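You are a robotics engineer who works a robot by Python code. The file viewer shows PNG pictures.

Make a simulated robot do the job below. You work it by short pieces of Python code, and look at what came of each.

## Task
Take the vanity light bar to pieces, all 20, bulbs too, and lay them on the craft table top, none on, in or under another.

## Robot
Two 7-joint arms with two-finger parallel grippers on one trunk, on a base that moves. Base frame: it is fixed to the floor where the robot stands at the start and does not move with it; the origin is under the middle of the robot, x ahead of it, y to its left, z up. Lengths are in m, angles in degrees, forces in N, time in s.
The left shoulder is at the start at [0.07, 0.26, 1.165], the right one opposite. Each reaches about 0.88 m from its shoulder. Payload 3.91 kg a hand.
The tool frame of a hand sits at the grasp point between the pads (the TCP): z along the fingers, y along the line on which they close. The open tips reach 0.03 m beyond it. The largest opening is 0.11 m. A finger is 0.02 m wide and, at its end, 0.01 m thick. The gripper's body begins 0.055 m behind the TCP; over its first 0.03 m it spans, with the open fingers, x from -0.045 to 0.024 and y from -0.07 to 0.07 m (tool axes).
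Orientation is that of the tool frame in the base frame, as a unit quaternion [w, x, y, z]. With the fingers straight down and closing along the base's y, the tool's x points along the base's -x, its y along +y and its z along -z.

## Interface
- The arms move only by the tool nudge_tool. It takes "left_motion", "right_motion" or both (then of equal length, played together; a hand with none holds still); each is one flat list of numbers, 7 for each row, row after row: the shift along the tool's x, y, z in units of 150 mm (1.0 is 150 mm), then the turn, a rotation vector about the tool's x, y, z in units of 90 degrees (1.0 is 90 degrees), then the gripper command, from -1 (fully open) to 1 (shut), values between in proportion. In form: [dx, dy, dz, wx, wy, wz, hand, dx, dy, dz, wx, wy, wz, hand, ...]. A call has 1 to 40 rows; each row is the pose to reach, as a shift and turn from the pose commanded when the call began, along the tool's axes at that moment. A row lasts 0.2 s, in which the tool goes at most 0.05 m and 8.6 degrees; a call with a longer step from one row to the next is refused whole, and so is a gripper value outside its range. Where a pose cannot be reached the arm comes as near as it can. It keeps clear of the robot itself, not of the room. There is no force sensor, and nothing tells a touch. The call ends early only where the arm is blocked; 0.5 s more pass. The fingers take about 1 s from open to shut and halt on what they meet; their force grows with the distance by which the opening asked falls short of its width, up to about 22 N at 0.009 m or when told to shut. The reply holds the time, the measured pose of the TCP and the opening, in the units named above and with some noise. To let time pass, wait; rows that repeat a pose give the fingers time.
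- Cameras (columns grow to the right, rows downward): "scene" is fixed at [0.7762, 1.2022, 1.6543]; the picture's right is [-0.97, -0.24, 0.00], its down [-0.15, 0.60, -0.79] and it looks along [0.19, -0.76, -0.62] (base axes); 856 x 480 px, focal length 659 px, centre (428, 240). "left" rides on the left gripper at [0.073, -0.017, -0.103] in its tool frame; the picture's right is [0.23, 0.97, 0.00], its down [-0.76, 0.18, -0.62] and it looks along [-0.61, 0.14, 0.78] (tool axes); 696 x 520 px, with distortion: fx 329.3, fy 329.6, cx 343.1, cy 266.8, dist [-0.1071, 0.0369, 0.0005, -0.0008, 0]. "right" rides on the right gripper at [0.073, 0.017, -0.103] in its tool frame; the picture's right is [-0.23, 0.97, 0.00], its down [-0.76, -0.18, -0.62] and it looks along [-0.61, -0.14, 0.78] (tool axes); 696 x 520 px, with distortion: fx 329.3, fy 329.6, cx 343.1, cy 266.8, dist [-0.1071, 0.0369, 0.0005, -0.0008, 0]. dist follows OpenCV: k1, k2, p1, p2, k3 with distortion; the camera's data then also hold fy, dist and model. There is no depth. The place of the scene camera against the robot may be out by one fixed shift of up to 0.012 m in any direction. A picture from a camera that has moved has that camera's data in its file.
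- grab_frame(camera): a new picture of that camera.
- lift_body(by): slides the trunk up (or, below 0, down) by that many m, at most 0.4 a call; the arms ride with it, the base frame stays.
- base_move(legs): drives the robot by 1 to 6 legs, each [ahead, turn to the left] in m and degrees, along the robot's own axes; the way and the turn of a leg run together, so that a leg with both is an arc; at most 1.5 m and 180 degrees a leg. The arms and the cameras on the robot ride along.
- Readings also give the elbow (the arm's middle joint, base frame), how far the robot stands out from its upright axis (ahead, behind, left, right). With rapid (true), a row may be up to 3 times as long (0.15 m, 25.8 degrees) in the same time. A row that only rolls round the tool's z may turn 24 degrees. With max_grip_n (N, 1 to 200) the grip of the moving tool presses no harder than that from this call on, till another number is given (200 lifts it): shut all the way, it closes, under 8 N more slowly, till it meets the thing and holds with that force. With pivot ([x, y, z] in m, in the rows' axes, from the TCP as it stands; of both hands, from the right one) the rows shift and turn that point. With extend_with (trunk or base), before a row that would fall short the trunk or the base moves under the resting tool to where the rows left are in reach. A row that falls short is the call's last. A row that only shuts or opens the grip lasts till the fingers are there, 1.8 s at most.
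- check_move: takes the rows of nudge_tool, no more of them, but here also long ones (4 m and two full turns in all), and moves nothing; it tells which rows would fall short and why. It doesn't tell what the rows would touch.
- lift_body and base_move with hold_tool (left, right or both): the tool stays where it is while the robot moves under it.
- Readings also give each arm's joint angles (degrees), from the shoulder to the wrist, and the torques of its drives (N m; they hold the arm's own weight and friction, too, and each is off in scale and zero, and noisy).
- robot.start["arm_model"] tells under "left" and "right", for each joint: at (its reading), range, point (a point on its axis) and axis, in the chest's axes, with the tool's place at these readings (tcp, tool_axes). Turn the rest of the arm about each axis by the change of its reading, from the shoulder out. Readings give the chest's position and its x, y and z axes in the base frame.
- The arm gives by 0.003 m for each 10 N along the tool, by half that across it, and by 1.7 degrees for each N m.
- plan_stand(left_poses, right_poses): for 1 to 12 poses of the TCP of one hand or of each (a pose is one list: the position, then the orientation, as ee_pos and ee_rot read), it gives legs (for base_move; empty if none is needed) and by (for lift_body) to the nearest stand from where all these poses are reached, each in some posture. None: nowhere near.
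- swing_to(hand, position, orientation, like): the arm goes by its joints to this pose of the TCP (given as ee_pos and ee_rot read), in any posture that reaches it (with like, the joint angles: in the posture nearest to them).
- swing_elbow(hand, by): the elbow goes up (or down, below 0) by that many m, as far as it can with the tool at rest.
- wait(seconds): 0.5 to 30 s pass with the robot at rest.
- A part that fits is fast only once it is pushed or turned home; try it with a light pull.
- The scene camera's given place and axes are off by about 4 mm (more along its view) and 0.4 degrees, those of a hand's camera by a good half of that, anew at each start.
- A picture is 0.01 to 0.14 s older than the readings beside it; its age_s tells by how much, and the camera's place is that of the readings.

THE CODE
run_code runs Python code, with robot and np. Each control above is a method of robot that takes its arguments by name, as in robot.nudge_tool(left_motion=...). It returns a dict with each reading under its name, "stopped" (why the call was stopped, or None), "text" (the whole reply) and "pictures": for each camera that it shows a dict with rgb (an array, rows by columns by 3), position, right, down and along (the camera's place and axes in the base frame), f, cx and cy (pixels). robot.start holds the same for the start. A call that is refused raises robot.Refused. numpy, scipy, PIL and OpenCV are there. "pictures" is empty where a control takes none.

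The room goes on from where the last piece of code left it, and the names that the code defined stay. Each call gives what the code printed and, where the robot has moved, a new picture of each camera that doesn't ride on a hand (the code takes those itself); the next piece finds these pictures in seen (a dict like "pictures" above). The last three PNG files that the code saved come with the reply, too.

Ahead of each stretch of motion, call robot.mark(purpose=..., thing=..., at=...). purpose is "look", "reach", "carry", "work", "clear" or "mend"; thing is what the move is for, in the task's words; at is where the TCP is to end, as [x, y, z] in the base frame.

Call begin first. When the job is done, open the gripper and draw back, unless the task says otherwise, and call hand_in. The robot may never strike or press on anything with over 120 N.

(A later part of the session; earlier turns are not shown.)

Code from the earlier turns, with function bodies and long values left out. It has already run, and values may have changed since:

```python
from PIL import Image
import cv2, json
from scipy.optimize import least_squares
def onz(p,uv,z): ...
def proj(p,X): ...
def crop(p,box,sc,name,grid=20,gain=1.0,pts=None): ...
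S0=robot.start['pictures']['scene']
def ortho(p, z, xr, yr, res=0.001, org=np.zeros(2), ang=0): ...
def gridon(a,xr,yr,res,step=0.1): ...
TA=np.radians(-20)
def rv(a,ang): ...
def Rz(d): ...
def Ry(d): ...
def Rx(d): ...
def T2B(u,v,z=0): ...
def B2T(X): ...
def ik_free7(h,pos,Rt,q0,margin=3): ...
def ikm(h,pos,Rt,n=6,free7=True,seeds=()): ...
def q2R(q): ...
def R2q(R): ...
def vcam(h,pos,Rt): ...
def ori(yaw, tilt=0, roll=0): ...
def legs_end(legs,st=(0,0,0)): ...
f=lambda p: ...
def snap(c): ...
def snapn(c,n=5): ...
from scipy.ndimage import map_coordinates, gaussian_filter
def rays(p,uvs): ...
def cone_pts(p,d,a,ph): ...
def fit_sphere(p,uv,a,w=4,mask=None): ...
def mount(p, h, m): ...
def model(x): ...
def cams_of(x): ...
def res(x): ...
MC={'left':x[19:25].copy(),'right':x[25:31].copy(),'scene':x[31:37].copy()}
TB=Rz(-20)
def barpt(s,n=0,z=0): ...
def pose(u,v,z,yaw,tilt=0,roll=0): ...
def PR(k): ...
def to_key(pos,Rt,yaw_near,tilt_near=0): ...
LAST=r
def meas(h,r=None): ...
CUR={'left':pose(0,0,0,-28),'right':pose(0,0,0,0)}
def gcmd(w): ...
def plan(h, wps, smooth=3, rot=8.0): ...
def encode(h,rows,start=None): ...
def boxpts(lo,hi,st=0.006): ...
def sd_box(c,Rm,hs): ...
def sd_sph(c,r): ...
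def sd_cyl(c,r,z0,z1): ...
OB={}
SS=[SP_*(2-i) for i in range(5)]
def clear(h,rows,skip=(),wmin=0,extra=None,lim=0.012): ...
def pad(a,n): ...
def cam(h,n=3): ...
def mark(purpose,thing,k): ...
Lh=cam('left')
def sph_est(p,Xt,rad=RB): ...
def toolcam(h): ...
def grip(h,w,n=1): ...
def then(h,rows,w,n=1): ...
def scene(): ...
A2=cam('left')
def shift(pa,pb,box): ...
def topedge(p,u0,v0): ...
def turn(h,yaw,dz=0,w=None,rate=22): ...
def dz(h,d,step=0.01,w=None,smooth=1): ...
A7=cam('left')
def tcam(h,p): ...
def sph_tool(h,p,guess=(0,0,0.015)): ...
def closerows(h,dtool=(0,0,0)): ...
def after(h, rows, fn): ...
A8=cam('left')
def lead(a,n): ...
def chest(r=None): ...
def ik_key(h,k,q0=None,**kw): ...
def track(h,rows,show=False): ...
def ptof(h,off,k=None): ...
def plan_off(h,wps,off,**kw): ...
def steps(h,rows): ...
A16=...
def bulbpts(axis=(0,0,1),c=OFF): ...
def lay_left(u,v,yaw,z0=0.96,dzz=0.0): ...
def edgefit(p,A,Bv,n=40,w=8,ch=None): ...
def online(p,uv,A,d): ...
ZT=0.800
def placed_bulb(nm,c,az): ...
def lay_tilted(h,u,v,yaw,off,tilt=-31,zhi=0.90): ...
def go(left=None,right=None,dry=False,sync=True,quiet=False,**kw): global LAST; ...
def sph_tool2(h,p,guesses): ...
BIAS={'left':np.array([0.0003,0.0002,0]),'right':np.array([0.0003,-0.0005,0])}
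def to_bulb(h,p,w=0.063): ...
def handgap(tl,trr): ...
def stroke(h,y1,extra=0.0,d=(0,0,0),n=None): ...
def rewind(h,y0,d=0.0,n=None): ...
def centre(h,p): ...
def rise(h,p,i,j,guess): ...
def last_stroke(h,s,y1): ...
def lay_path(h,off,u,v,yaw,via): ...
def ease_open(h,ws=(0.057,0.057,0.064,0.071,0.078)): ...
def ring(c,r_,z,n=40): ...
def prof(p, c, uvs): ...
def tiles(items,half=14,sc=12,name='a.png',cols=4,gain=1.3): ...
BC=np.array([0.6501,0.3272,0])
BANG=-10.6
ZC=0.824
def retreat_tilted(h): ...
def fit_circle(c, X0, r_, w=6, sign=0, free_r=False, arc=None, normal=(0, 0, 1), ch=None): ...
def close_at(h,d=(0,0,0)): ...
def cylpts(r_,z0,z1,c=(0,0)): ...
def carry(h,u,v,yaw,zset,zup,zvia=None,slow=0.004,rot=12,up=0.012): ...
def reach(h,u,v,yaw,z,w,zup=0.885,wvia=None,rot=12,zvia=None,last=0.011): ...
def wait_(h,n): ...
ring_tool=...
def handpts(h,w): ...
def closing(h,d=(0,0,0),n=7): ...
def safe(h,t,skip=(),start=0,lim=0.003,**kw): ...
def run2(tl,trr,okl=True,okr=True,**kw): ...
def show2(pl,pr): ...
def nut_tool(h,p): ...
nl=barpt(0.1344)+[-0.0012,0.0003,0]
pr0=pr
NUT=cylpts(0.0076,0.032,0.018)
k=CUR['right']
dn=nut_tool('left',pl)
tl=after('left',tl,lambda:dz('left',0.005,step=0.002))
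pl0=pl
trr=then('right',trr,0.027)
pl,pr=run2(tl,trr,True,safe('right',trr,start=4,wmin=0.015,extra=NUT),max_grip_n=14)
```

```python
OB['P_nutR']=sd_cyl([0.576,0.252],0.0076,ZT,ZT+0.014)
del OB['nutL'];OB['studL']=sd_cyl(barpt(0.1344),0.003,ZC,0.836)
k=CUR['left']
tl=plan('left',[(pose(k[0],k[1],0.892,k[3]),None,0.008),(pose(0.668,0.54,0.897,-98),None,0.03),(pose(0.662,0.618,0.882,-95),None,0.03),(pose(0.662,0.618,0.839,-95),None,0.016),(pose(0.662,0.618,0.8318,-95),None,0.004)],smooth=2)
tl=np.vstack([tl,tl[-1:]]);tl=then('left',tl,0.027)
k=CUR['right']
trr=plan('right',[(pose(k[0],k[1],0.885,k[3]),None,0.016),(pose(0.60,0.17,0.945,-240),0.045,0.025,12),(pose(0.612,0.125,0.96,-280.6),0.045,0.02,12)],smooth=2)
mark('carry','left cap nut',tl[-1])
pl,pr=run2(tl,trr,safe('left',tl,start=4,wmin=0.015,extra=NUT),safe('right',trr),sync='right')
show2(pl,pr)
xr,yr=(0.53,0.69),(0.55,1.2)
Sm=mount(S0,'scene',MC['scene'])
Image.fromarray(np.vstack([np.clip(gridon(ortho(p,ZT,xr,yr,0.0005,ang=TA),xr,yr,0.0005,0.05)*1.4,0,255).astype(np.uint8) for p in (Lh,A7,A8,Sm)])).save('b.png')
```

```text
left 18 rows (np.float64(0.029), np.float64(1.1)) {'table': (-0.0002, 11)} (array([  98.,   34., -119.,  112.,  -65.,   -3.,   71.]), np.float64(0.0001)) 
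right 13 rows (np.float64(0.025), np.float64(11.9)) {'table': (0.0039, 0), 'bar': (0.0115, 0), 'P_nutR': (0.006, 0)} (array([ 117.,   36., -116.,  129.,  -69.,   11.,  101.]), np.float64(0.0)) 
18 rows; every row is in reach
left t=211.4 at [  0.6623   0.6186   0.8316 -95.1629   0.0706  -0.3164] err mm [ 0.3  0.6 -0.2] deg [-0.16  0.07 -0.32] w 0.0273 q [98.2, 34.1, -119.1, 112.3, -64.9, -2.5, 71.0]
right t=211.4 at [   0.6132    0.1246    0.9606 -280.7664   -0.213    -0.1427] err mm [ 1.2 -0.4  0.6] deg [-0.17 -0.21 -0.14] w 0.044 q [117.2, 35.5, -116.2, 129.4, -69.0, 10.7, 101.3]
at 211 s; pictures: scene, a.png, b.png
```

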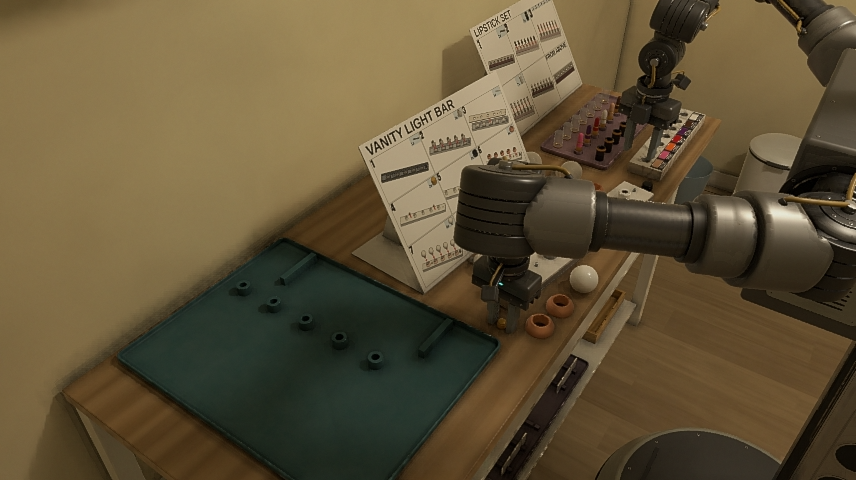

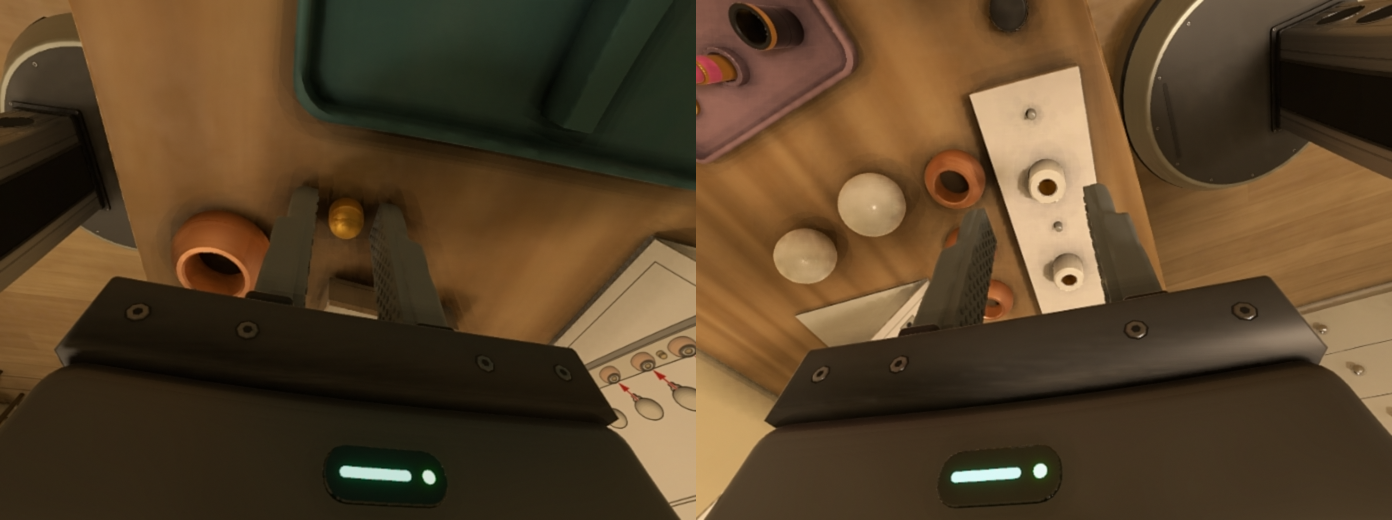

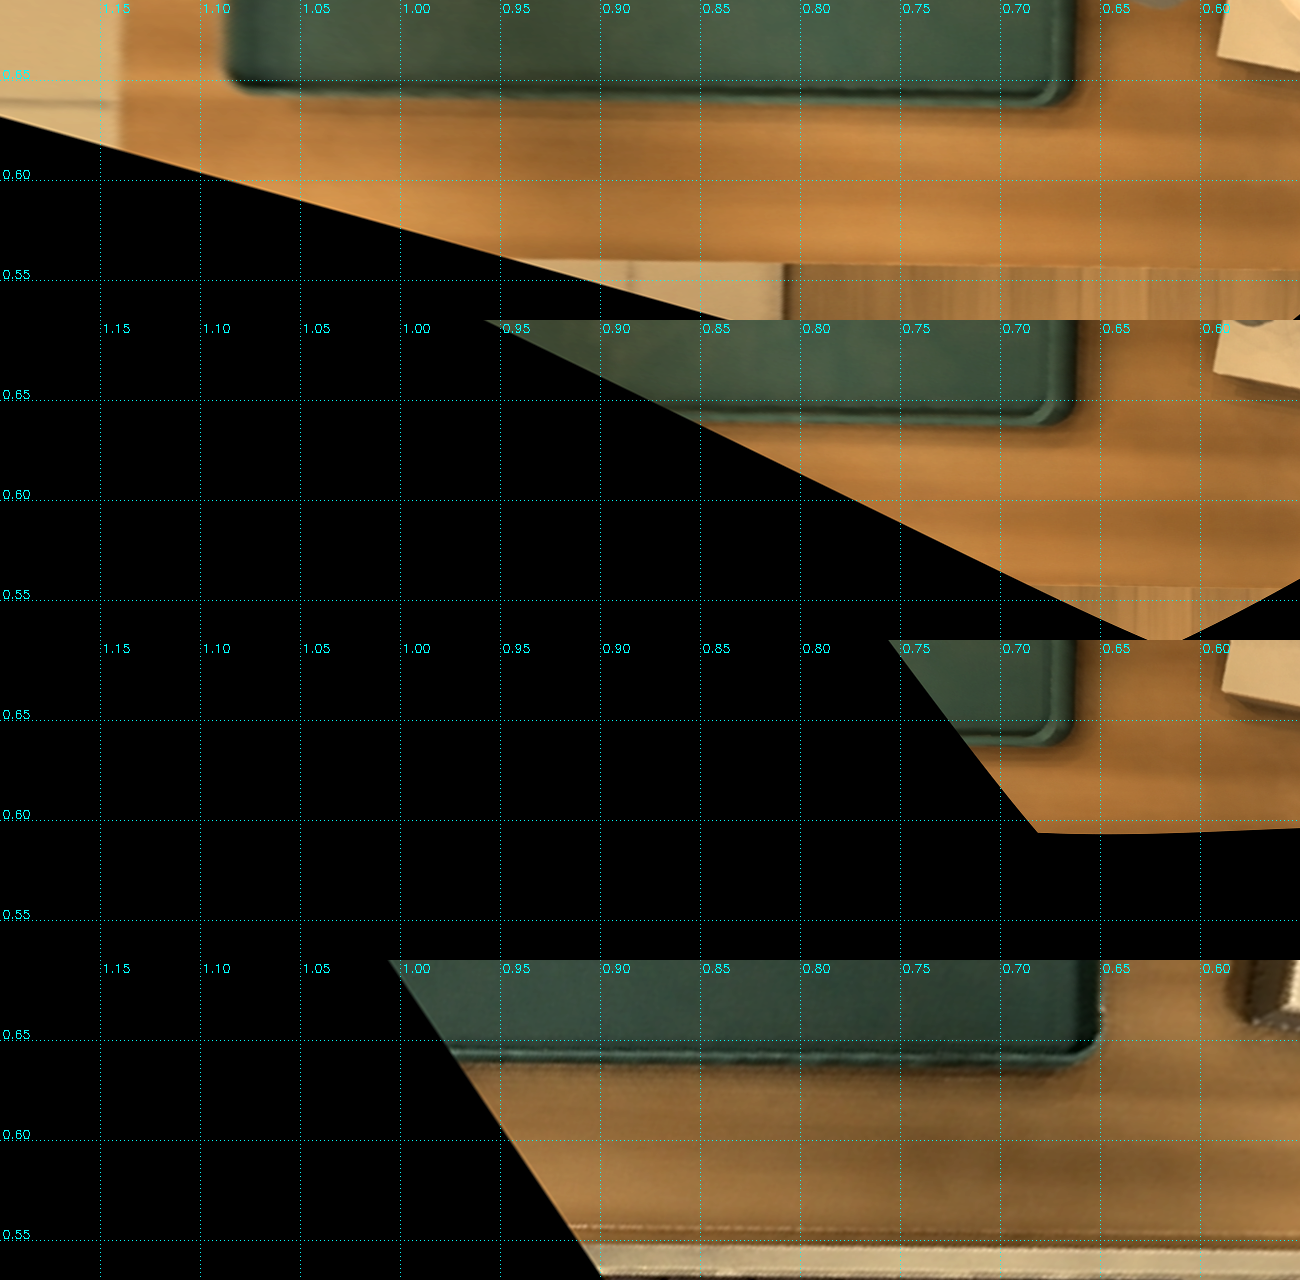

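```python
OB['P_nutL']=sd_cyl([0.662,0.618],0.0076,ZT,ZT+0.014)
def line_pts(c,A,B_,inward,w=7,n=30):
    X=np.linspace(A,B_,n);uv=proj(c,X);nn=proj(c,X+0.001*np.array(inward))-uv;d=np.gradient(uv,axis=0);d/=np.linalg.norm(d,axis=1)[:,None];nn-=d*(nn*d).sum(1)[:,None];nn/=np.linalg.norm(nn,axis=1)[:,None]
    s=np.arange(-w,w+.01,0.1);Q=uv[:,None]+s[None,:,None]*nn[:,None]
    I=map_coordinates(gaussian_filter(c['rgb'][...,2].astype(float),0.6),[Q[...,1],Q[...,0]],order=3,mode='nearest');G=np.gradient(I,axis=1);k=G.argmax(1);E=Q[np.arange(n),k]
    ok=(k>0)&(k<len(s)-1)&(E[:,1]>3)&(G.max(1)>0.5*np.median(G.max(1)))
    V=rays(c,E[ok]);o=np.array(c['position']);return o+V*((A[2]-o[2])/V[:,2])[:,None]
def cover_tool(h,p,z,xr=(0.022,0.085),y0=0.0):
    c=tcam(h,p);Pp=line_pts(c,np.array([xr[0],y0+.0375,z]),np.array([xr[1],y0+.0375,z]),[0,-1,0]);Pm=line_pts(c,np.array([xr[0],y0-.0375,z]),np.array([xr[1],y0-.0375,z]),[0,1,0])
    f=lambda x:np.r_[Pp[:,1]-(x[0]+x[1]*Pp[:,0]+x[2]/2),Pm[:,1]-(x[0]+x[1]*Pm[:,0]-x[2]/2)]*1000
    so=least_squares(f,[y0,0,0.075],loss='cauchy',f_scale=0.1);return dict(y=round(so.x[0],5),ang=round(np.degrees(so.x[1]),2),W=round(so.x[2],5),res=round(float(np.median(abs(so.fun))),3),n=(len(Pp),len(Pm)))
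print('nut pose',cover_tool('left',pl0,0.856-ZC), B2T(pl0['position']))
for nm,p,s0,s1 in (('A2',A2,0.205,0.235),('A2b',A2,0.10,0.17),('A16',A16,0.18,0.24),('pl0',pl0,0.16,0.22)):
    a=line_pts(p,TB@barpt(s0,0.0375,ZC),TB@barpt(s1,0.0375,ZC),TB@Rz(BANG)@[-1,0,0]);b_=line_pts(p,TB@barpt(s0,-0.0375,ZC),TB@barpt(s1,-0.0375,ZC),TB@Rz(BANG)@[1,0,0])
    na=np.median(((a@TB-BC)@Rz(BANG))[:,0]);nb=np.median(((b_@TB-BC)@Rz(BANG))[:,0]);print(nm,round(na-nb,5),round((na+nb)/2,5),B2T(p['position']))
```

```text
nut pose {'y': np.float64(0.00061), 'ang': np.float64(-0.3), 'W': np.float64(0.07437), 'res': 0.03, 'n': (30, 24)} [0.6721 0.5353 0.96  ]
A2 0.07669 -0.00235 [0.6743 0.4273 0.9998]
A2b 0.07451 -0.00095 [0.6743 0.4273 0.9998]
A16 0.07452 0.00095 [0.6719 0.5774 1.0785]
pl0 0.07423 0.00043 [0.6721 0.5353 0.96  ]
at 211 s; pictures: none, as the robot has not moved
```

```python
cm=barpt(0)+[-0.0006,0,0];k=CUR['left']
tl=plan('left',[(pose(k[0],k[1],0.875,k[3]),None,0.016),(pose(0.665,0.56,0.90,-97),0.05,0.03),(pose(0.652,0.36,0.90,-100.4),0.088,0.04),(pose(cm[0],cm[1],0.885,-100.4),0.088,0.022),(pose(cm[0],cm[1],0.8515,-100.4),0.086,0.010)],smooth=2)
mark('reach','cover',tl[-1])
print(handgap(tl,wait_('right',1)))
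pl,pr=run2(tl,None,safe('left',tl))
cv_=cover_tool('left',pl,CUR['left'][2]-ZC,xr=(0.024,0.062));print(cv_,ring_tool('left',pl))
show2(pl,pr)
```

```text
0.118
left 17 rows (np.float64(0.039), np.float64(0.9)) {'table': (0.0039, 0), 'bar': (0.0049, 16), 'P_nutL': (0.006, 0)} (array([  97.,   -8., -112.,   91.,  -67.,    7.,   88.]), np.float64(0.0002)) 
17 rows; every row is in reach
left t=215.2 at [   0.6494    0.3262    0.8504 -100.5103   -0.1564   -0.0427] err mm [-0.1 -1.  -1.1] deg [-0.11 -0.16 -0.04] w 0.0862 q [97.6, -7.9, -111.4, 90.5, -67.6, 7.4, 88.3]
{'y': np.float64(0.00066), 'ang': np.float64(0.0), 'W': np.float64(0.07398), 'res': 0.028, 'n': (30, 30)} (array([ 0.0011, -0.0001,  0.    ]), (0.15, 41))
at 215 s; pictures: scene, a.png
```

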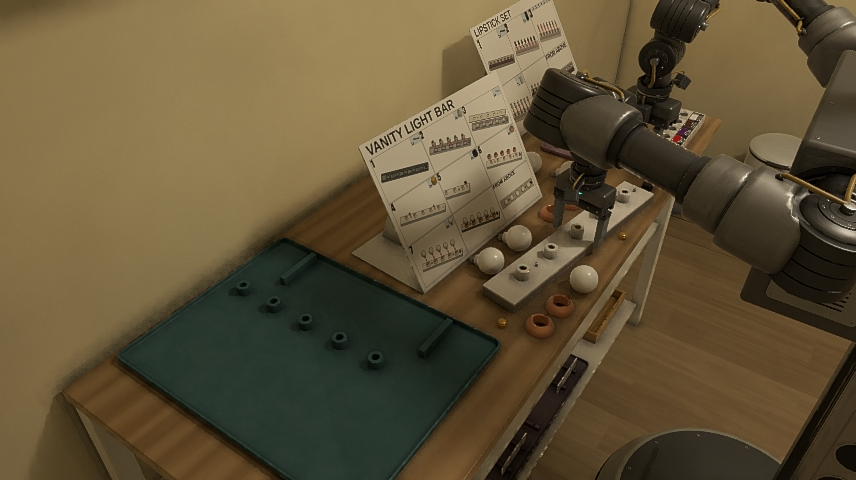

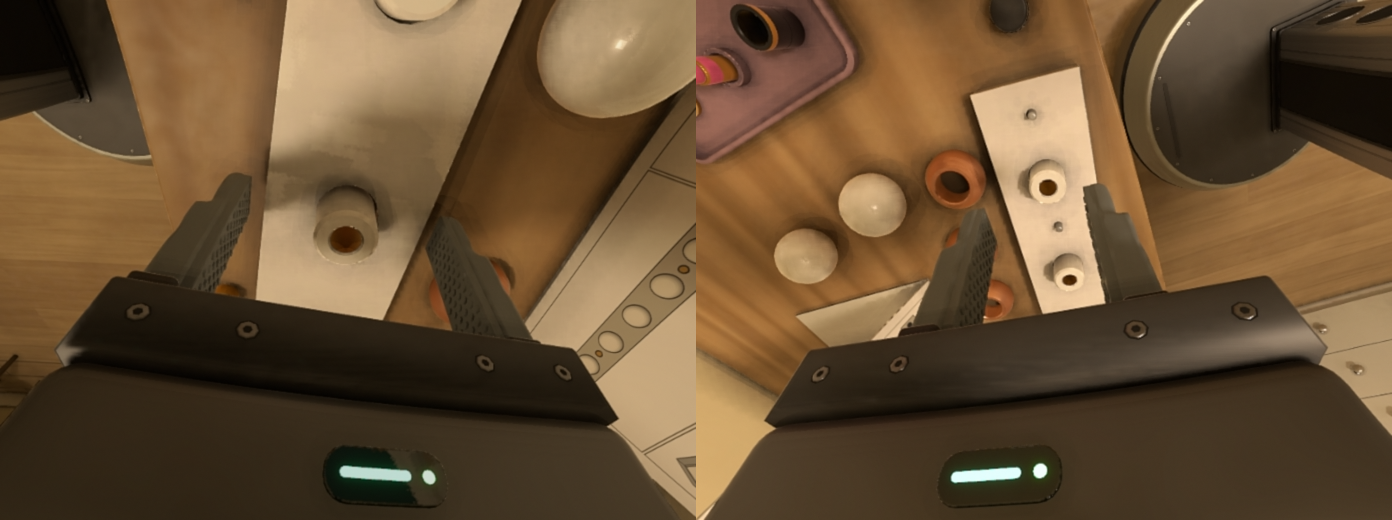

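```python
mark('work','cover',CUR['left'])
SC0=scene();pl0,pr0=pl,pr
go(close_at('left',(0.0005,0.0004,0.0007)),sync=False,max_grip_n=16)
plc=cam('left');print(cover_tool('left',plc,CUR['left'][2]-ZC,xr=(0.024,0.062)))
go(dz('left',0.004,step=0.002),sync=False)
pl,pr=cam('left'),cam('right');SC=scene()
print(cover_tool('left',pl,CUR['left'][2]-ZC-0.004,xr=(0.024,0.062)),LAST['left_joint torques'])
Image.fromarray(np.hstack([crop(p,(475,255,560,320),8,'a2.jpg',gain=1.5,grid=10) for p in (SC0,SC)])).save('a.png')
Image.fromarray(np.hstack([crop(p,(230,140,470,300),3,'a2.jpg',gain=1.4) for p in (plc,pl)])).save('b.png')
Image.fromarray(np.hstack([crop(p,(260,50,420,310),3,'a2.jpg',gain=1.2) for p in (pr0,pr)])).save('c.png')
```

```text
left t=216.5 at [   0.6492    0.3267    0.8511 -100.5103   -0.1564   -0.0427] err mm [-0.8 -0.9  0.3] deg [-0.11 -0.16 -0.04] w 0.0746 q [97.5, -7.9, -111.4, 90.2, -67.6, 7.5, 88.0]
{'y': np.float64(0.00012), 'ang': np.float64(0.02), 'W': np.float64(0.07389), 'res': 0.034, 'n': (30, 30)}
left t=217.4 at [   0.6502    0.3269    0.855  -100.5103   -0.1564   -0.0427] err mm [ 0.2 -0.7  0.2] deg [-0.11 -0.16 -0.04] w 0.0746 q [97.9, -7.8, -111.1, 90.7, -67.9, 7.7, 88.3]
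{'y': np.float64(0.00015), 'ang': np.float64(0.0), 'W': np.float64(0.07387), 'res': 0.036, 'n': (30, 30)} [30.0, 0.75, 6.28, -1.62, -0.01, -0.03, -0.15]
at 217 s; pictures: scene, a.png, b.png, c.png
```

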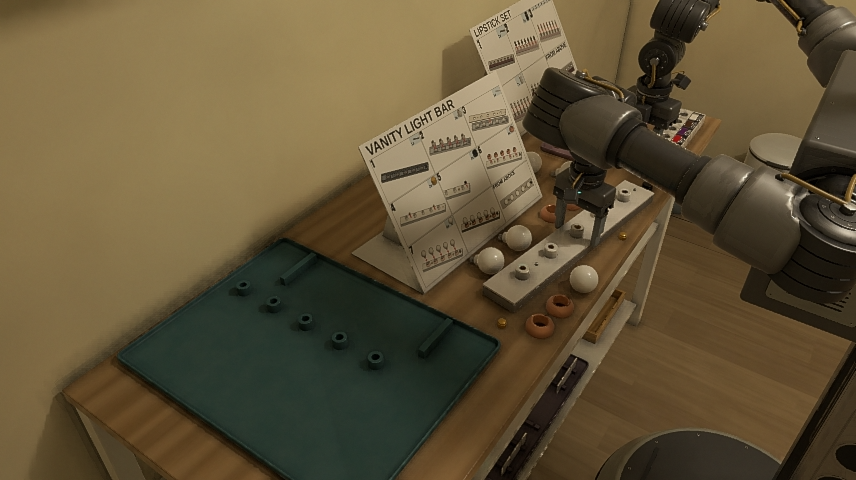

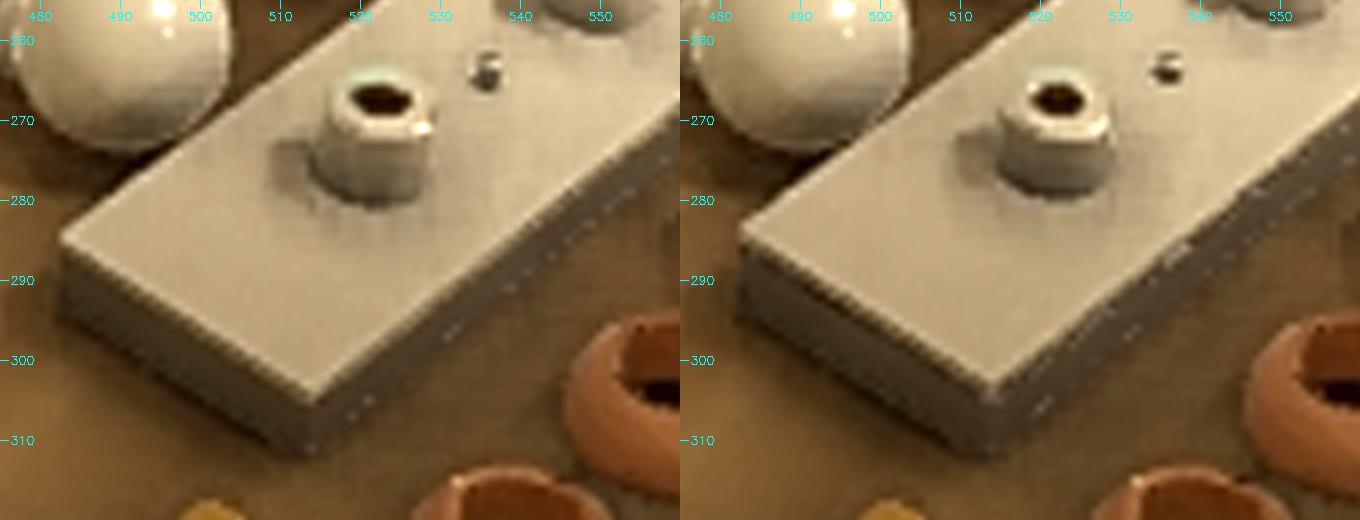

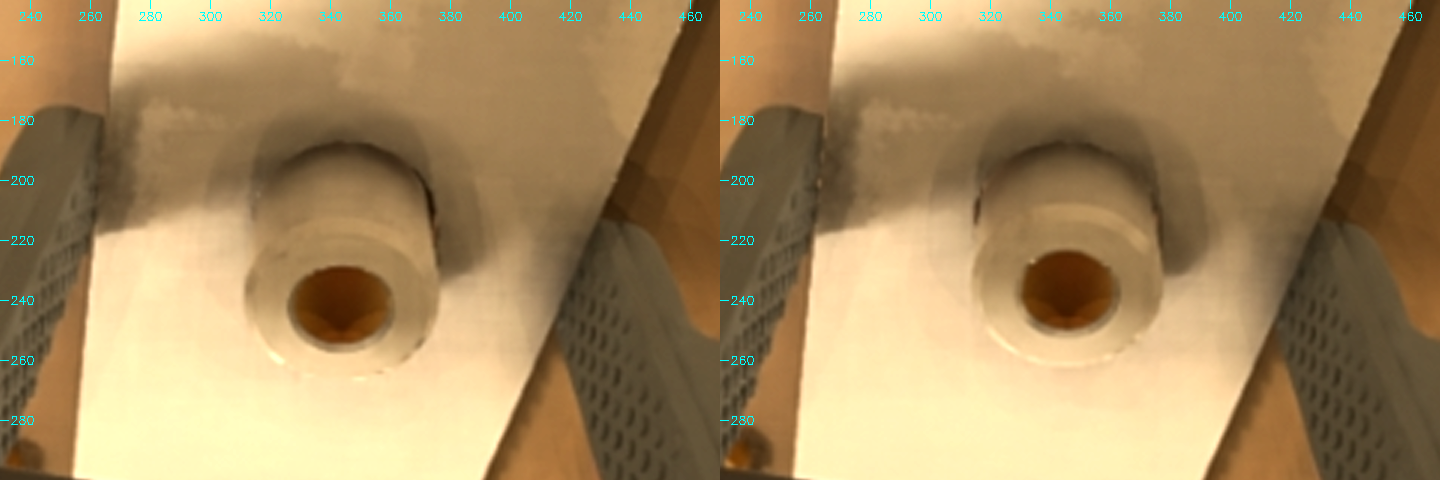

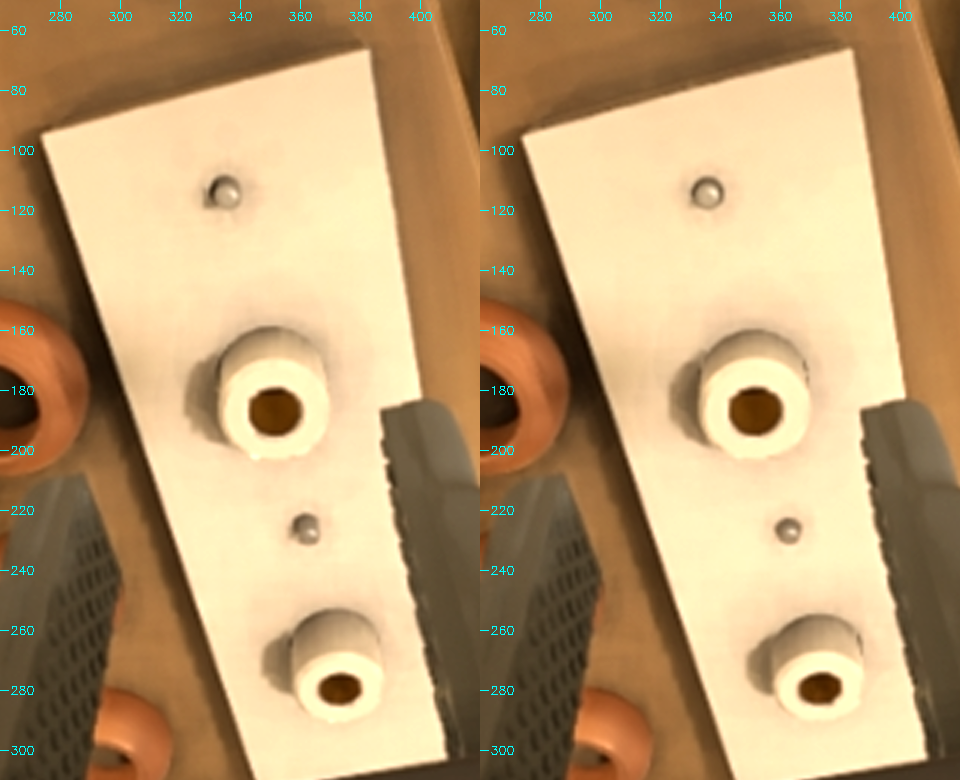

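```python
tc=tcam('left',pl);w=0.0373
P8=cam('left',8)
a=crop(P8,(405,195,455,262),14,'a2.jpg',gain=2.0,grid=5,pts=proj(tc,[[0.01,w,0.03],[-0.01,w,0.03],[0.01,w+0.005,0.03],[0.01,w,0.025],[0.01,w,0.02],[-0.01,w,0.025],[-0.01,w,0.02]]))
w2=0.0431
b_=crop(pl0,(415,197,465,264),14,'a2.jpg',gain=2.0,grid=5,pts=proj(tc,[[0.01,w2,0.03],[-0.01,w2,0.03],[0.01,w2+0.005,0.03],[0.01,w2,0.025],[0.01,w2,0.02],[-0.01,w2,0.025],[-0.01,w2,0.02]]))
Image.fromarray(np.hstack([a,b_])).save('a.png')
for z in (0.030,0.029,0.028,0.027,0.026): print(z,proj(tc,[[0.01,w,z],[-0.01,w,z]]).round(1).tolist())
```

```text
0.03 [[427.0, 212.7], [412.1, 247.0]]
0.029 [[427.4, 213.7], [412.5, 248.2]]
0.028 [[427.9, 214.8], [412.8, 249.3]]
0.027 [[428.3, 215.9], [413.1, 250.5]]
0.026 [[428.8, 217.0], [413.5, 251.7]]
at 217 s; pictures: a.png
```

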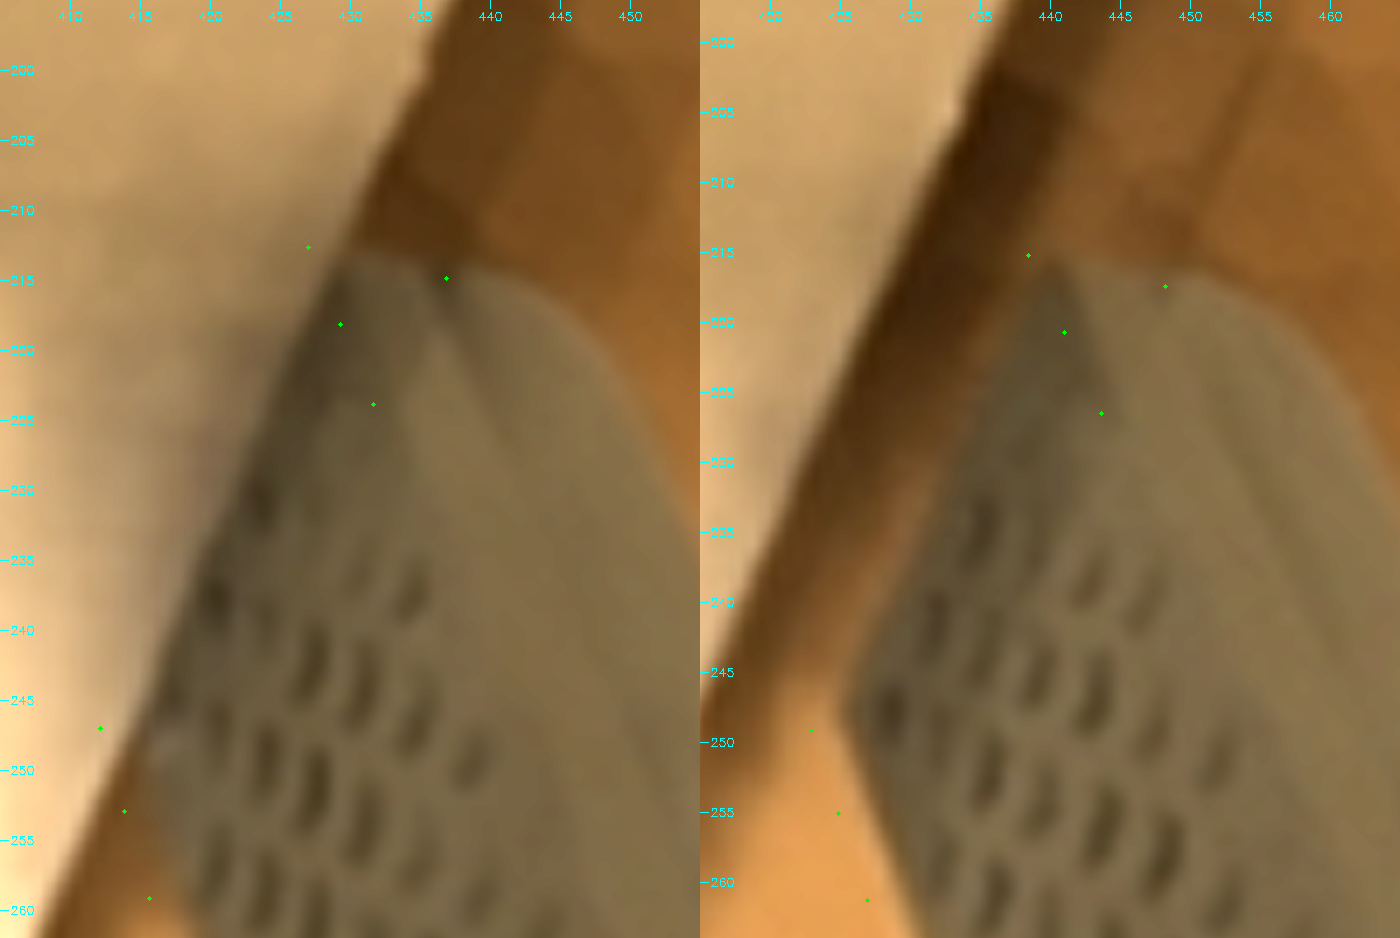

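```python
mark('carry','cover',pose(0.588,0.879,0.83,0))
cv0=cover_tool('left',P8,0.0275,xr=(0.024,0.062));print(cv0)
go(dz('left',0.012,step=0.004),sync=False)
pl=cam('left',8);pr=cam('right');SC2=scene()
print(cover_tool('left',pl,0.0275,xr=(0.024,0.062)),cover_tool('left',pl,0.0275,xr=(0.06,0.08)),cover_tool('left',P8,0.0275,xr=(0.06,0.08)),LAST['left_joint torques'])
Image.fromarray(np.hstack([crop(p,(475,170,665,320),4,'a2.jpg',gain=1.5,grid=20) for p in (SC,SC2)])).save('a.png')
```

```text
{'y': np.float64(0.00023), 'ang': np.float64(0.02), 'W': np.float64(0.07427), 'res': 0.029, 'n': (30, 30)}
left t=218.6 at [   0.65      0.3269    0.8656 -100.5104   -0.1137   -0.199 ] err mm [ 0.  -0.7 -1.2] deg [-0.11 -0.11 -0.2 ] w 0.0746 q [99.0, -7.5, -110.2, 91.1, -68.6, 8.7, 88.4]
{'y': np.float64(0.00023), 'ang': np.float64(0.02), 'W': np.float64(0.07426), 'res': 0.037, 'n': (30, 30)} {'y': np.float64(6e-05), 'ang': np.float64(0.19), 'W': np.float64(0.07427), 'res': 0.026, 'n': (30, 21)} {'y': np.float64(0.00011), 'ang': np.float64(0.14), 'W': np.float64(0.07427), 'res': 0.021, 'n': (30, 21)} [30.73, 1.3, 6.42, -1.41, -0.04, -0.21, -0.1]
at 219 s; pictures: scene, a.png
```

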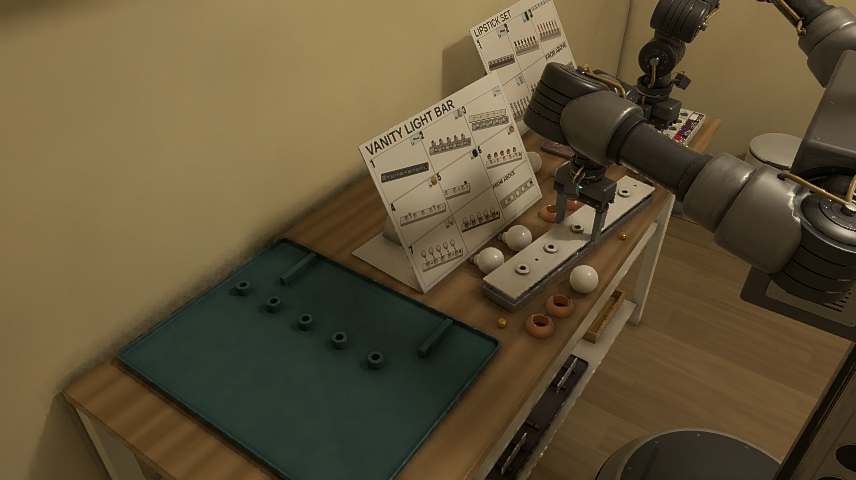

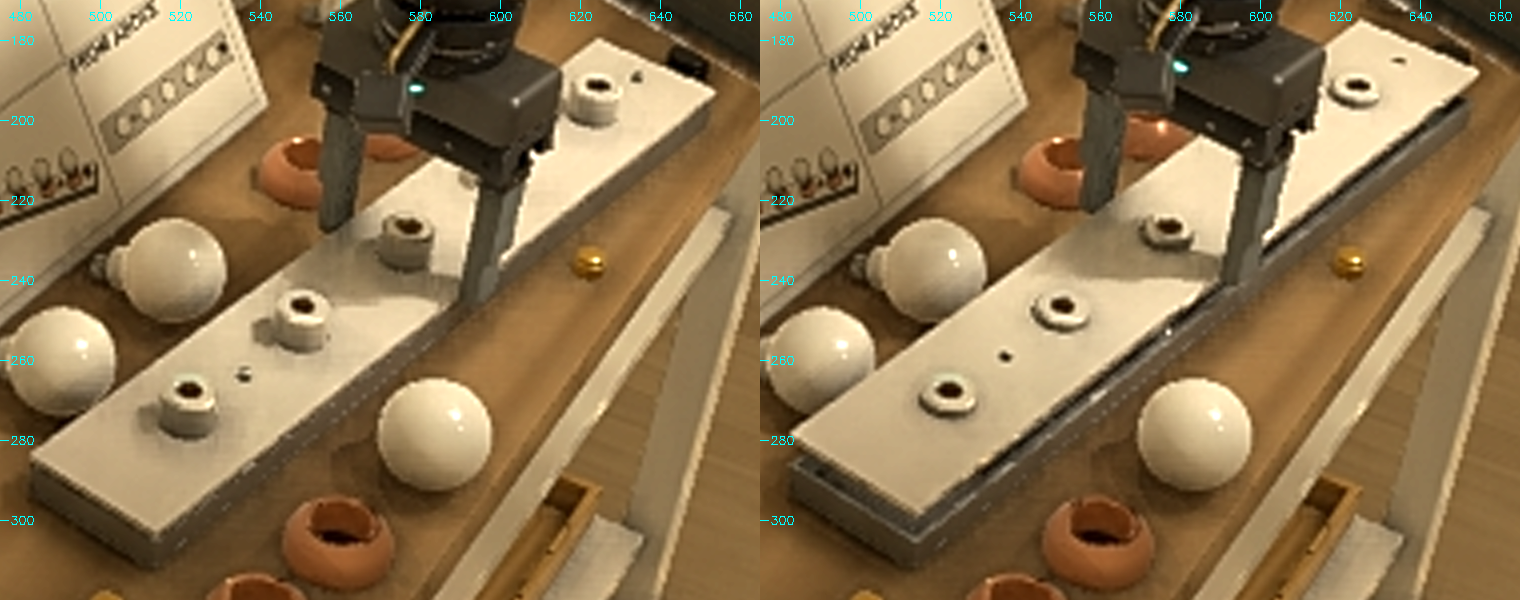

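```python
OB['bar']=sd_box(barpt(-0.0,-0.0005,0.810),Rz(BANG),[0.0375,0.249,0.010])
OB['tray']=sd_box([0.908,0.860,ZT+0.006],Rz(-0.75),[0.2685,0.205,0.007])
COV=boxpts(np.array([-0.249,-0.0375,0.028]),np.array([0.249,0.0375,0.032]),0.008)
k=CUR['left']
tl=plan('left',[(pose(k[0],k[1],0.880,k[3]),None,0.005),(pose(k[0],k[1],0.903,k[3]),None,0.009),(pose(0.655,0.45,0.908,-98),None,0.024),(pose(0.60,0.78,0.905,-92),None,0.03),(pose(0.5865,0.879,0.897,-90.75),None,0.022),(pose(0.5865,0.879,0.850,-90.75),None,0.011)],smooth=3)
ok=safe('left',tl,start=6,wmin=0.0746,extra=COV,lim=0.005)
print(handgap(tl,wait_('right',1)),steps('left',tl))
assert ok and go(tl,dry=True)
go(tl)
pl=cam('left',6);pr=cam('right');print(cover_tool('left',pl,0.0275,xr=(0.024,0.062)))
show2(pl,pr)
```

```text
left 34 rows (np.float64(0.029), np.float64(0.5)) {'tray': (0.0089, 27)} (array([ 109.,   74., -125.,  111.,  -72.,   -1.,   35.]), np.float64(0.0001)) 
0.115 (np.float64(0.029), np.float64(0.5))
34 rows; every row is in reach
left t=225.6 at [  0.5872   0.8799   0.8502 -90.6823  -0.1303  -0.1884] err mm [0.7 0.9 0.2] deg [ 0.07 -0.13 -0.19] w 0.0746 q [109.6, 74.0, -125.9, 111.1, -72.4, -1.0, 34.9]
{'y': np.float64(0.00024), 'ang': np.float64(0.02), 'W': np.float64(0.07431), 'res': 0.034, 'n': (30, 30)}
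at 226 s; pictures: scene, a.png
```

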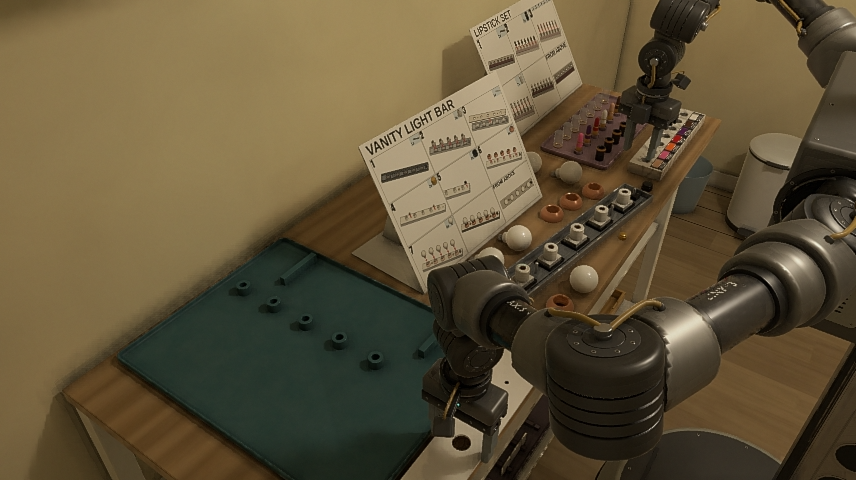

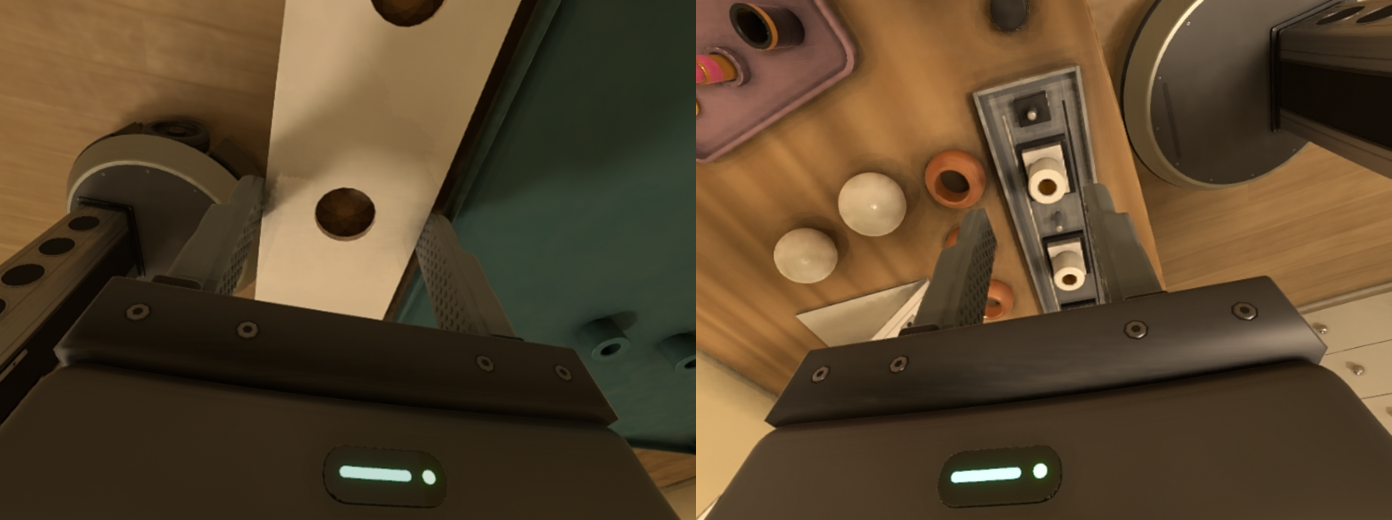

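```python
tc=tcam('left',pl)
a=crop(pl,(380,0,600,330),3.3,'a.png',gain=3.0,grid=20,pts=proj(tc,[[x,0.053,z] for x in np.arange(-0.04,0.1,0.01) for z in (0.050,0.038)]))
crop(pr,(260,50,430,320),4.2,'b.png',gain=1.4,grid=20)
crop(scene(),(490,170,670,300),7,'c.png',gain=1.5,grid=20)
```

```text
at 226 s; pictures: a.png, b.png, c.png
```

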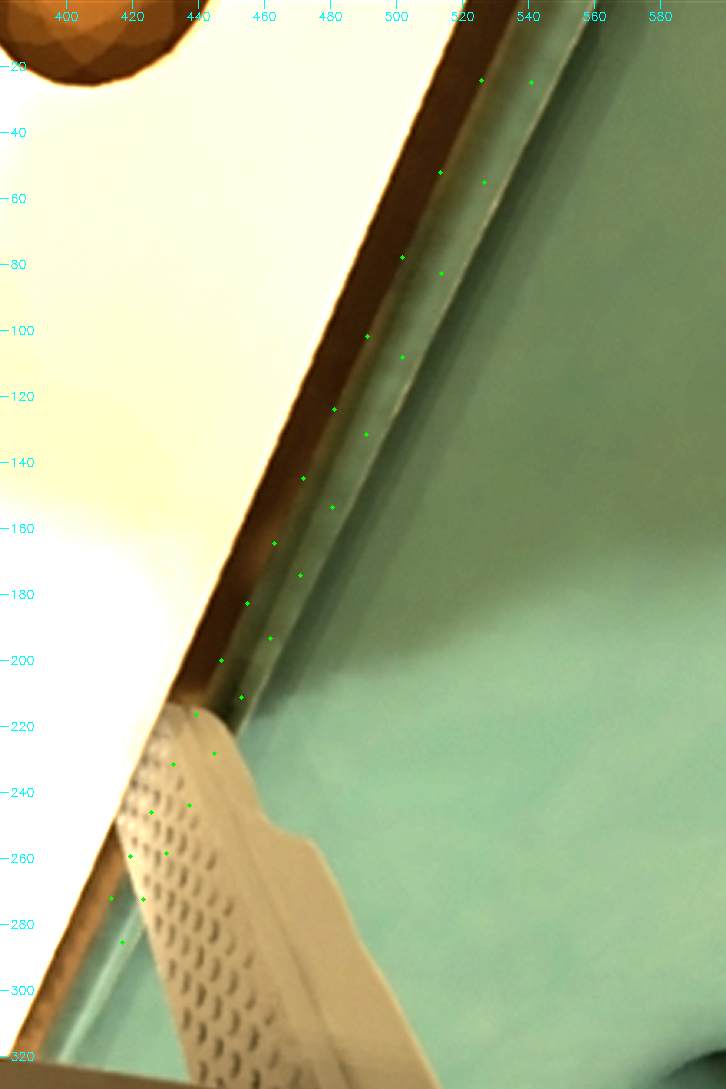

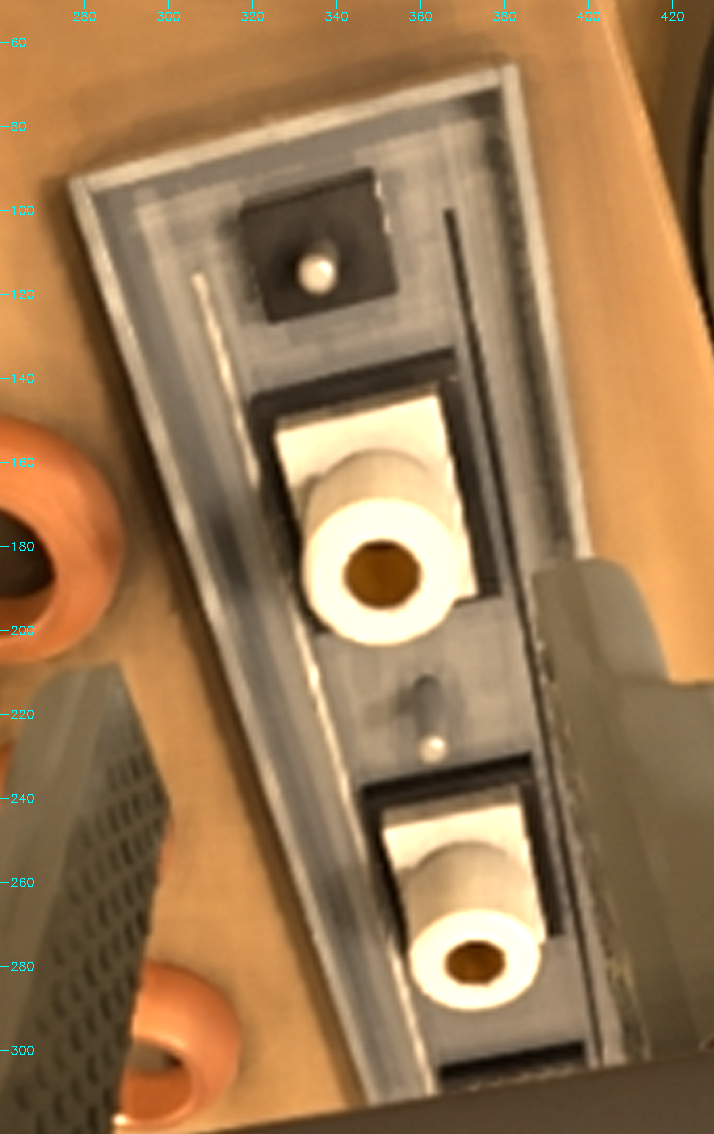

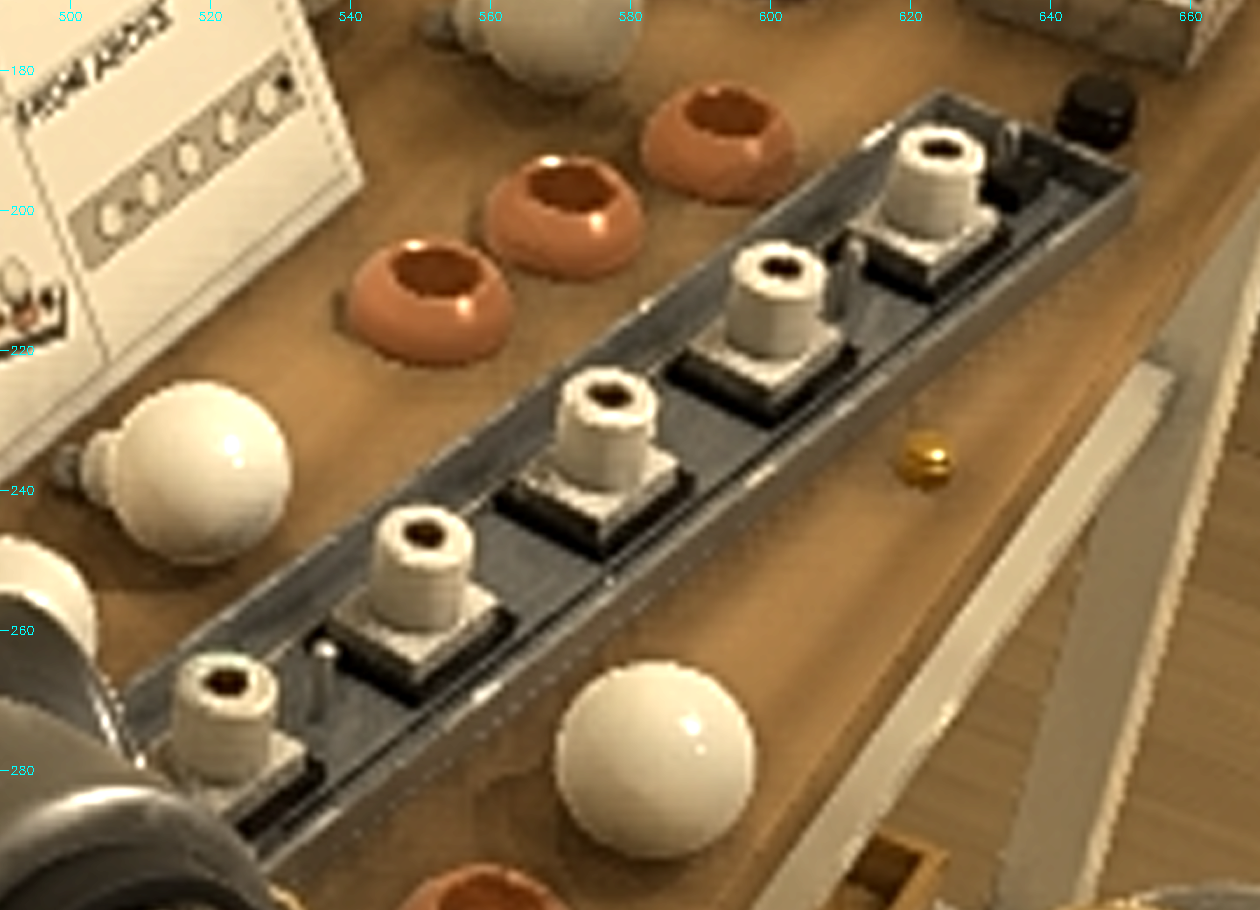

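```python
k=CUR['left']
tl=plan('left',[(pose(k[0],k[1],0.837,*k[3:]),None,0.006),(pose(k[0],k[1],0.8313,*k[3:]),None,0.0025)],smooth=2);tl=np.vstack([tl,tl[-1:],tl[-1:]]);tl=then('left',tl,0.0795)
s4=barpt(SS[4])+[-0.0008,-0.0012,0];k=CUR['right']
trr=plan('right',[(pose(s4[0],s4[1],0.895,-280.6),0.042,0.025),(pose(s4[0],s4[1],0.8555,-280.6),0.040,0.011)],smooth=2)
mark('carry','cover',tl[-1])
assert safe('right',trr)
go(tl,trr,sync=False)
pl=cam('left',6);pr=cam('right');print(cover_tool('left',pl,0.0275,xr=(0.024,0.062)),ring_tool('right',pr))
tc=tcam('left',pl);zz=CUR['left'][2]-ZT
crop(pl,(380,0,600,330),3.3,'b.png',gain=3.0,grid=20,pts=proj(tc,[[x,0.053,z] for x in np.arange(-0.04,0.1,0.01) for z in (zz,zz-0.012)]))
show2(pl,pr)
```

```text
right 9 rows (np.float64(0.023), np.float64(0.0)) {'bar': (0.0055, 8), 'socket4': (0.0059, 8)} (array([ 104.,   29., -121.,  124.,  -63.,   -3.,  101.]), np.float64(0.0002)) 
left t=228.1 at [  0.5873   0.8784   0.831  -90.7765  -0.0359  -0.2537] err mm [ 0.5 -0.9 -0.3] deg [-0.05  0.01 -0.19] w 0.0794 q [106.1, 73.2, -126.5, 109.8, -68.8, -2.6, 34.2]
right t=228.1 at [   0.6159    0.1513    0.8564 -280.2546    0.1142    0.1988] err mm [-0.5  1.   0.9] deg [0.35 0.11 0.2 ] w 0.0413 q [103.1, 29.6, -120.7, 123.5, -63.5, -3.0, 100.1]
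{'y': np.float64(-4e-05), 'ang': np.float64(0.1), 'W': np.float64(0.07422), 'res': 0.038, 'n': (30, 30)} (array([ 0.0007, -0.0005,  0.    ]), (0.12, 52))
at 228 s; pictures: scene, b.png, a.png
```

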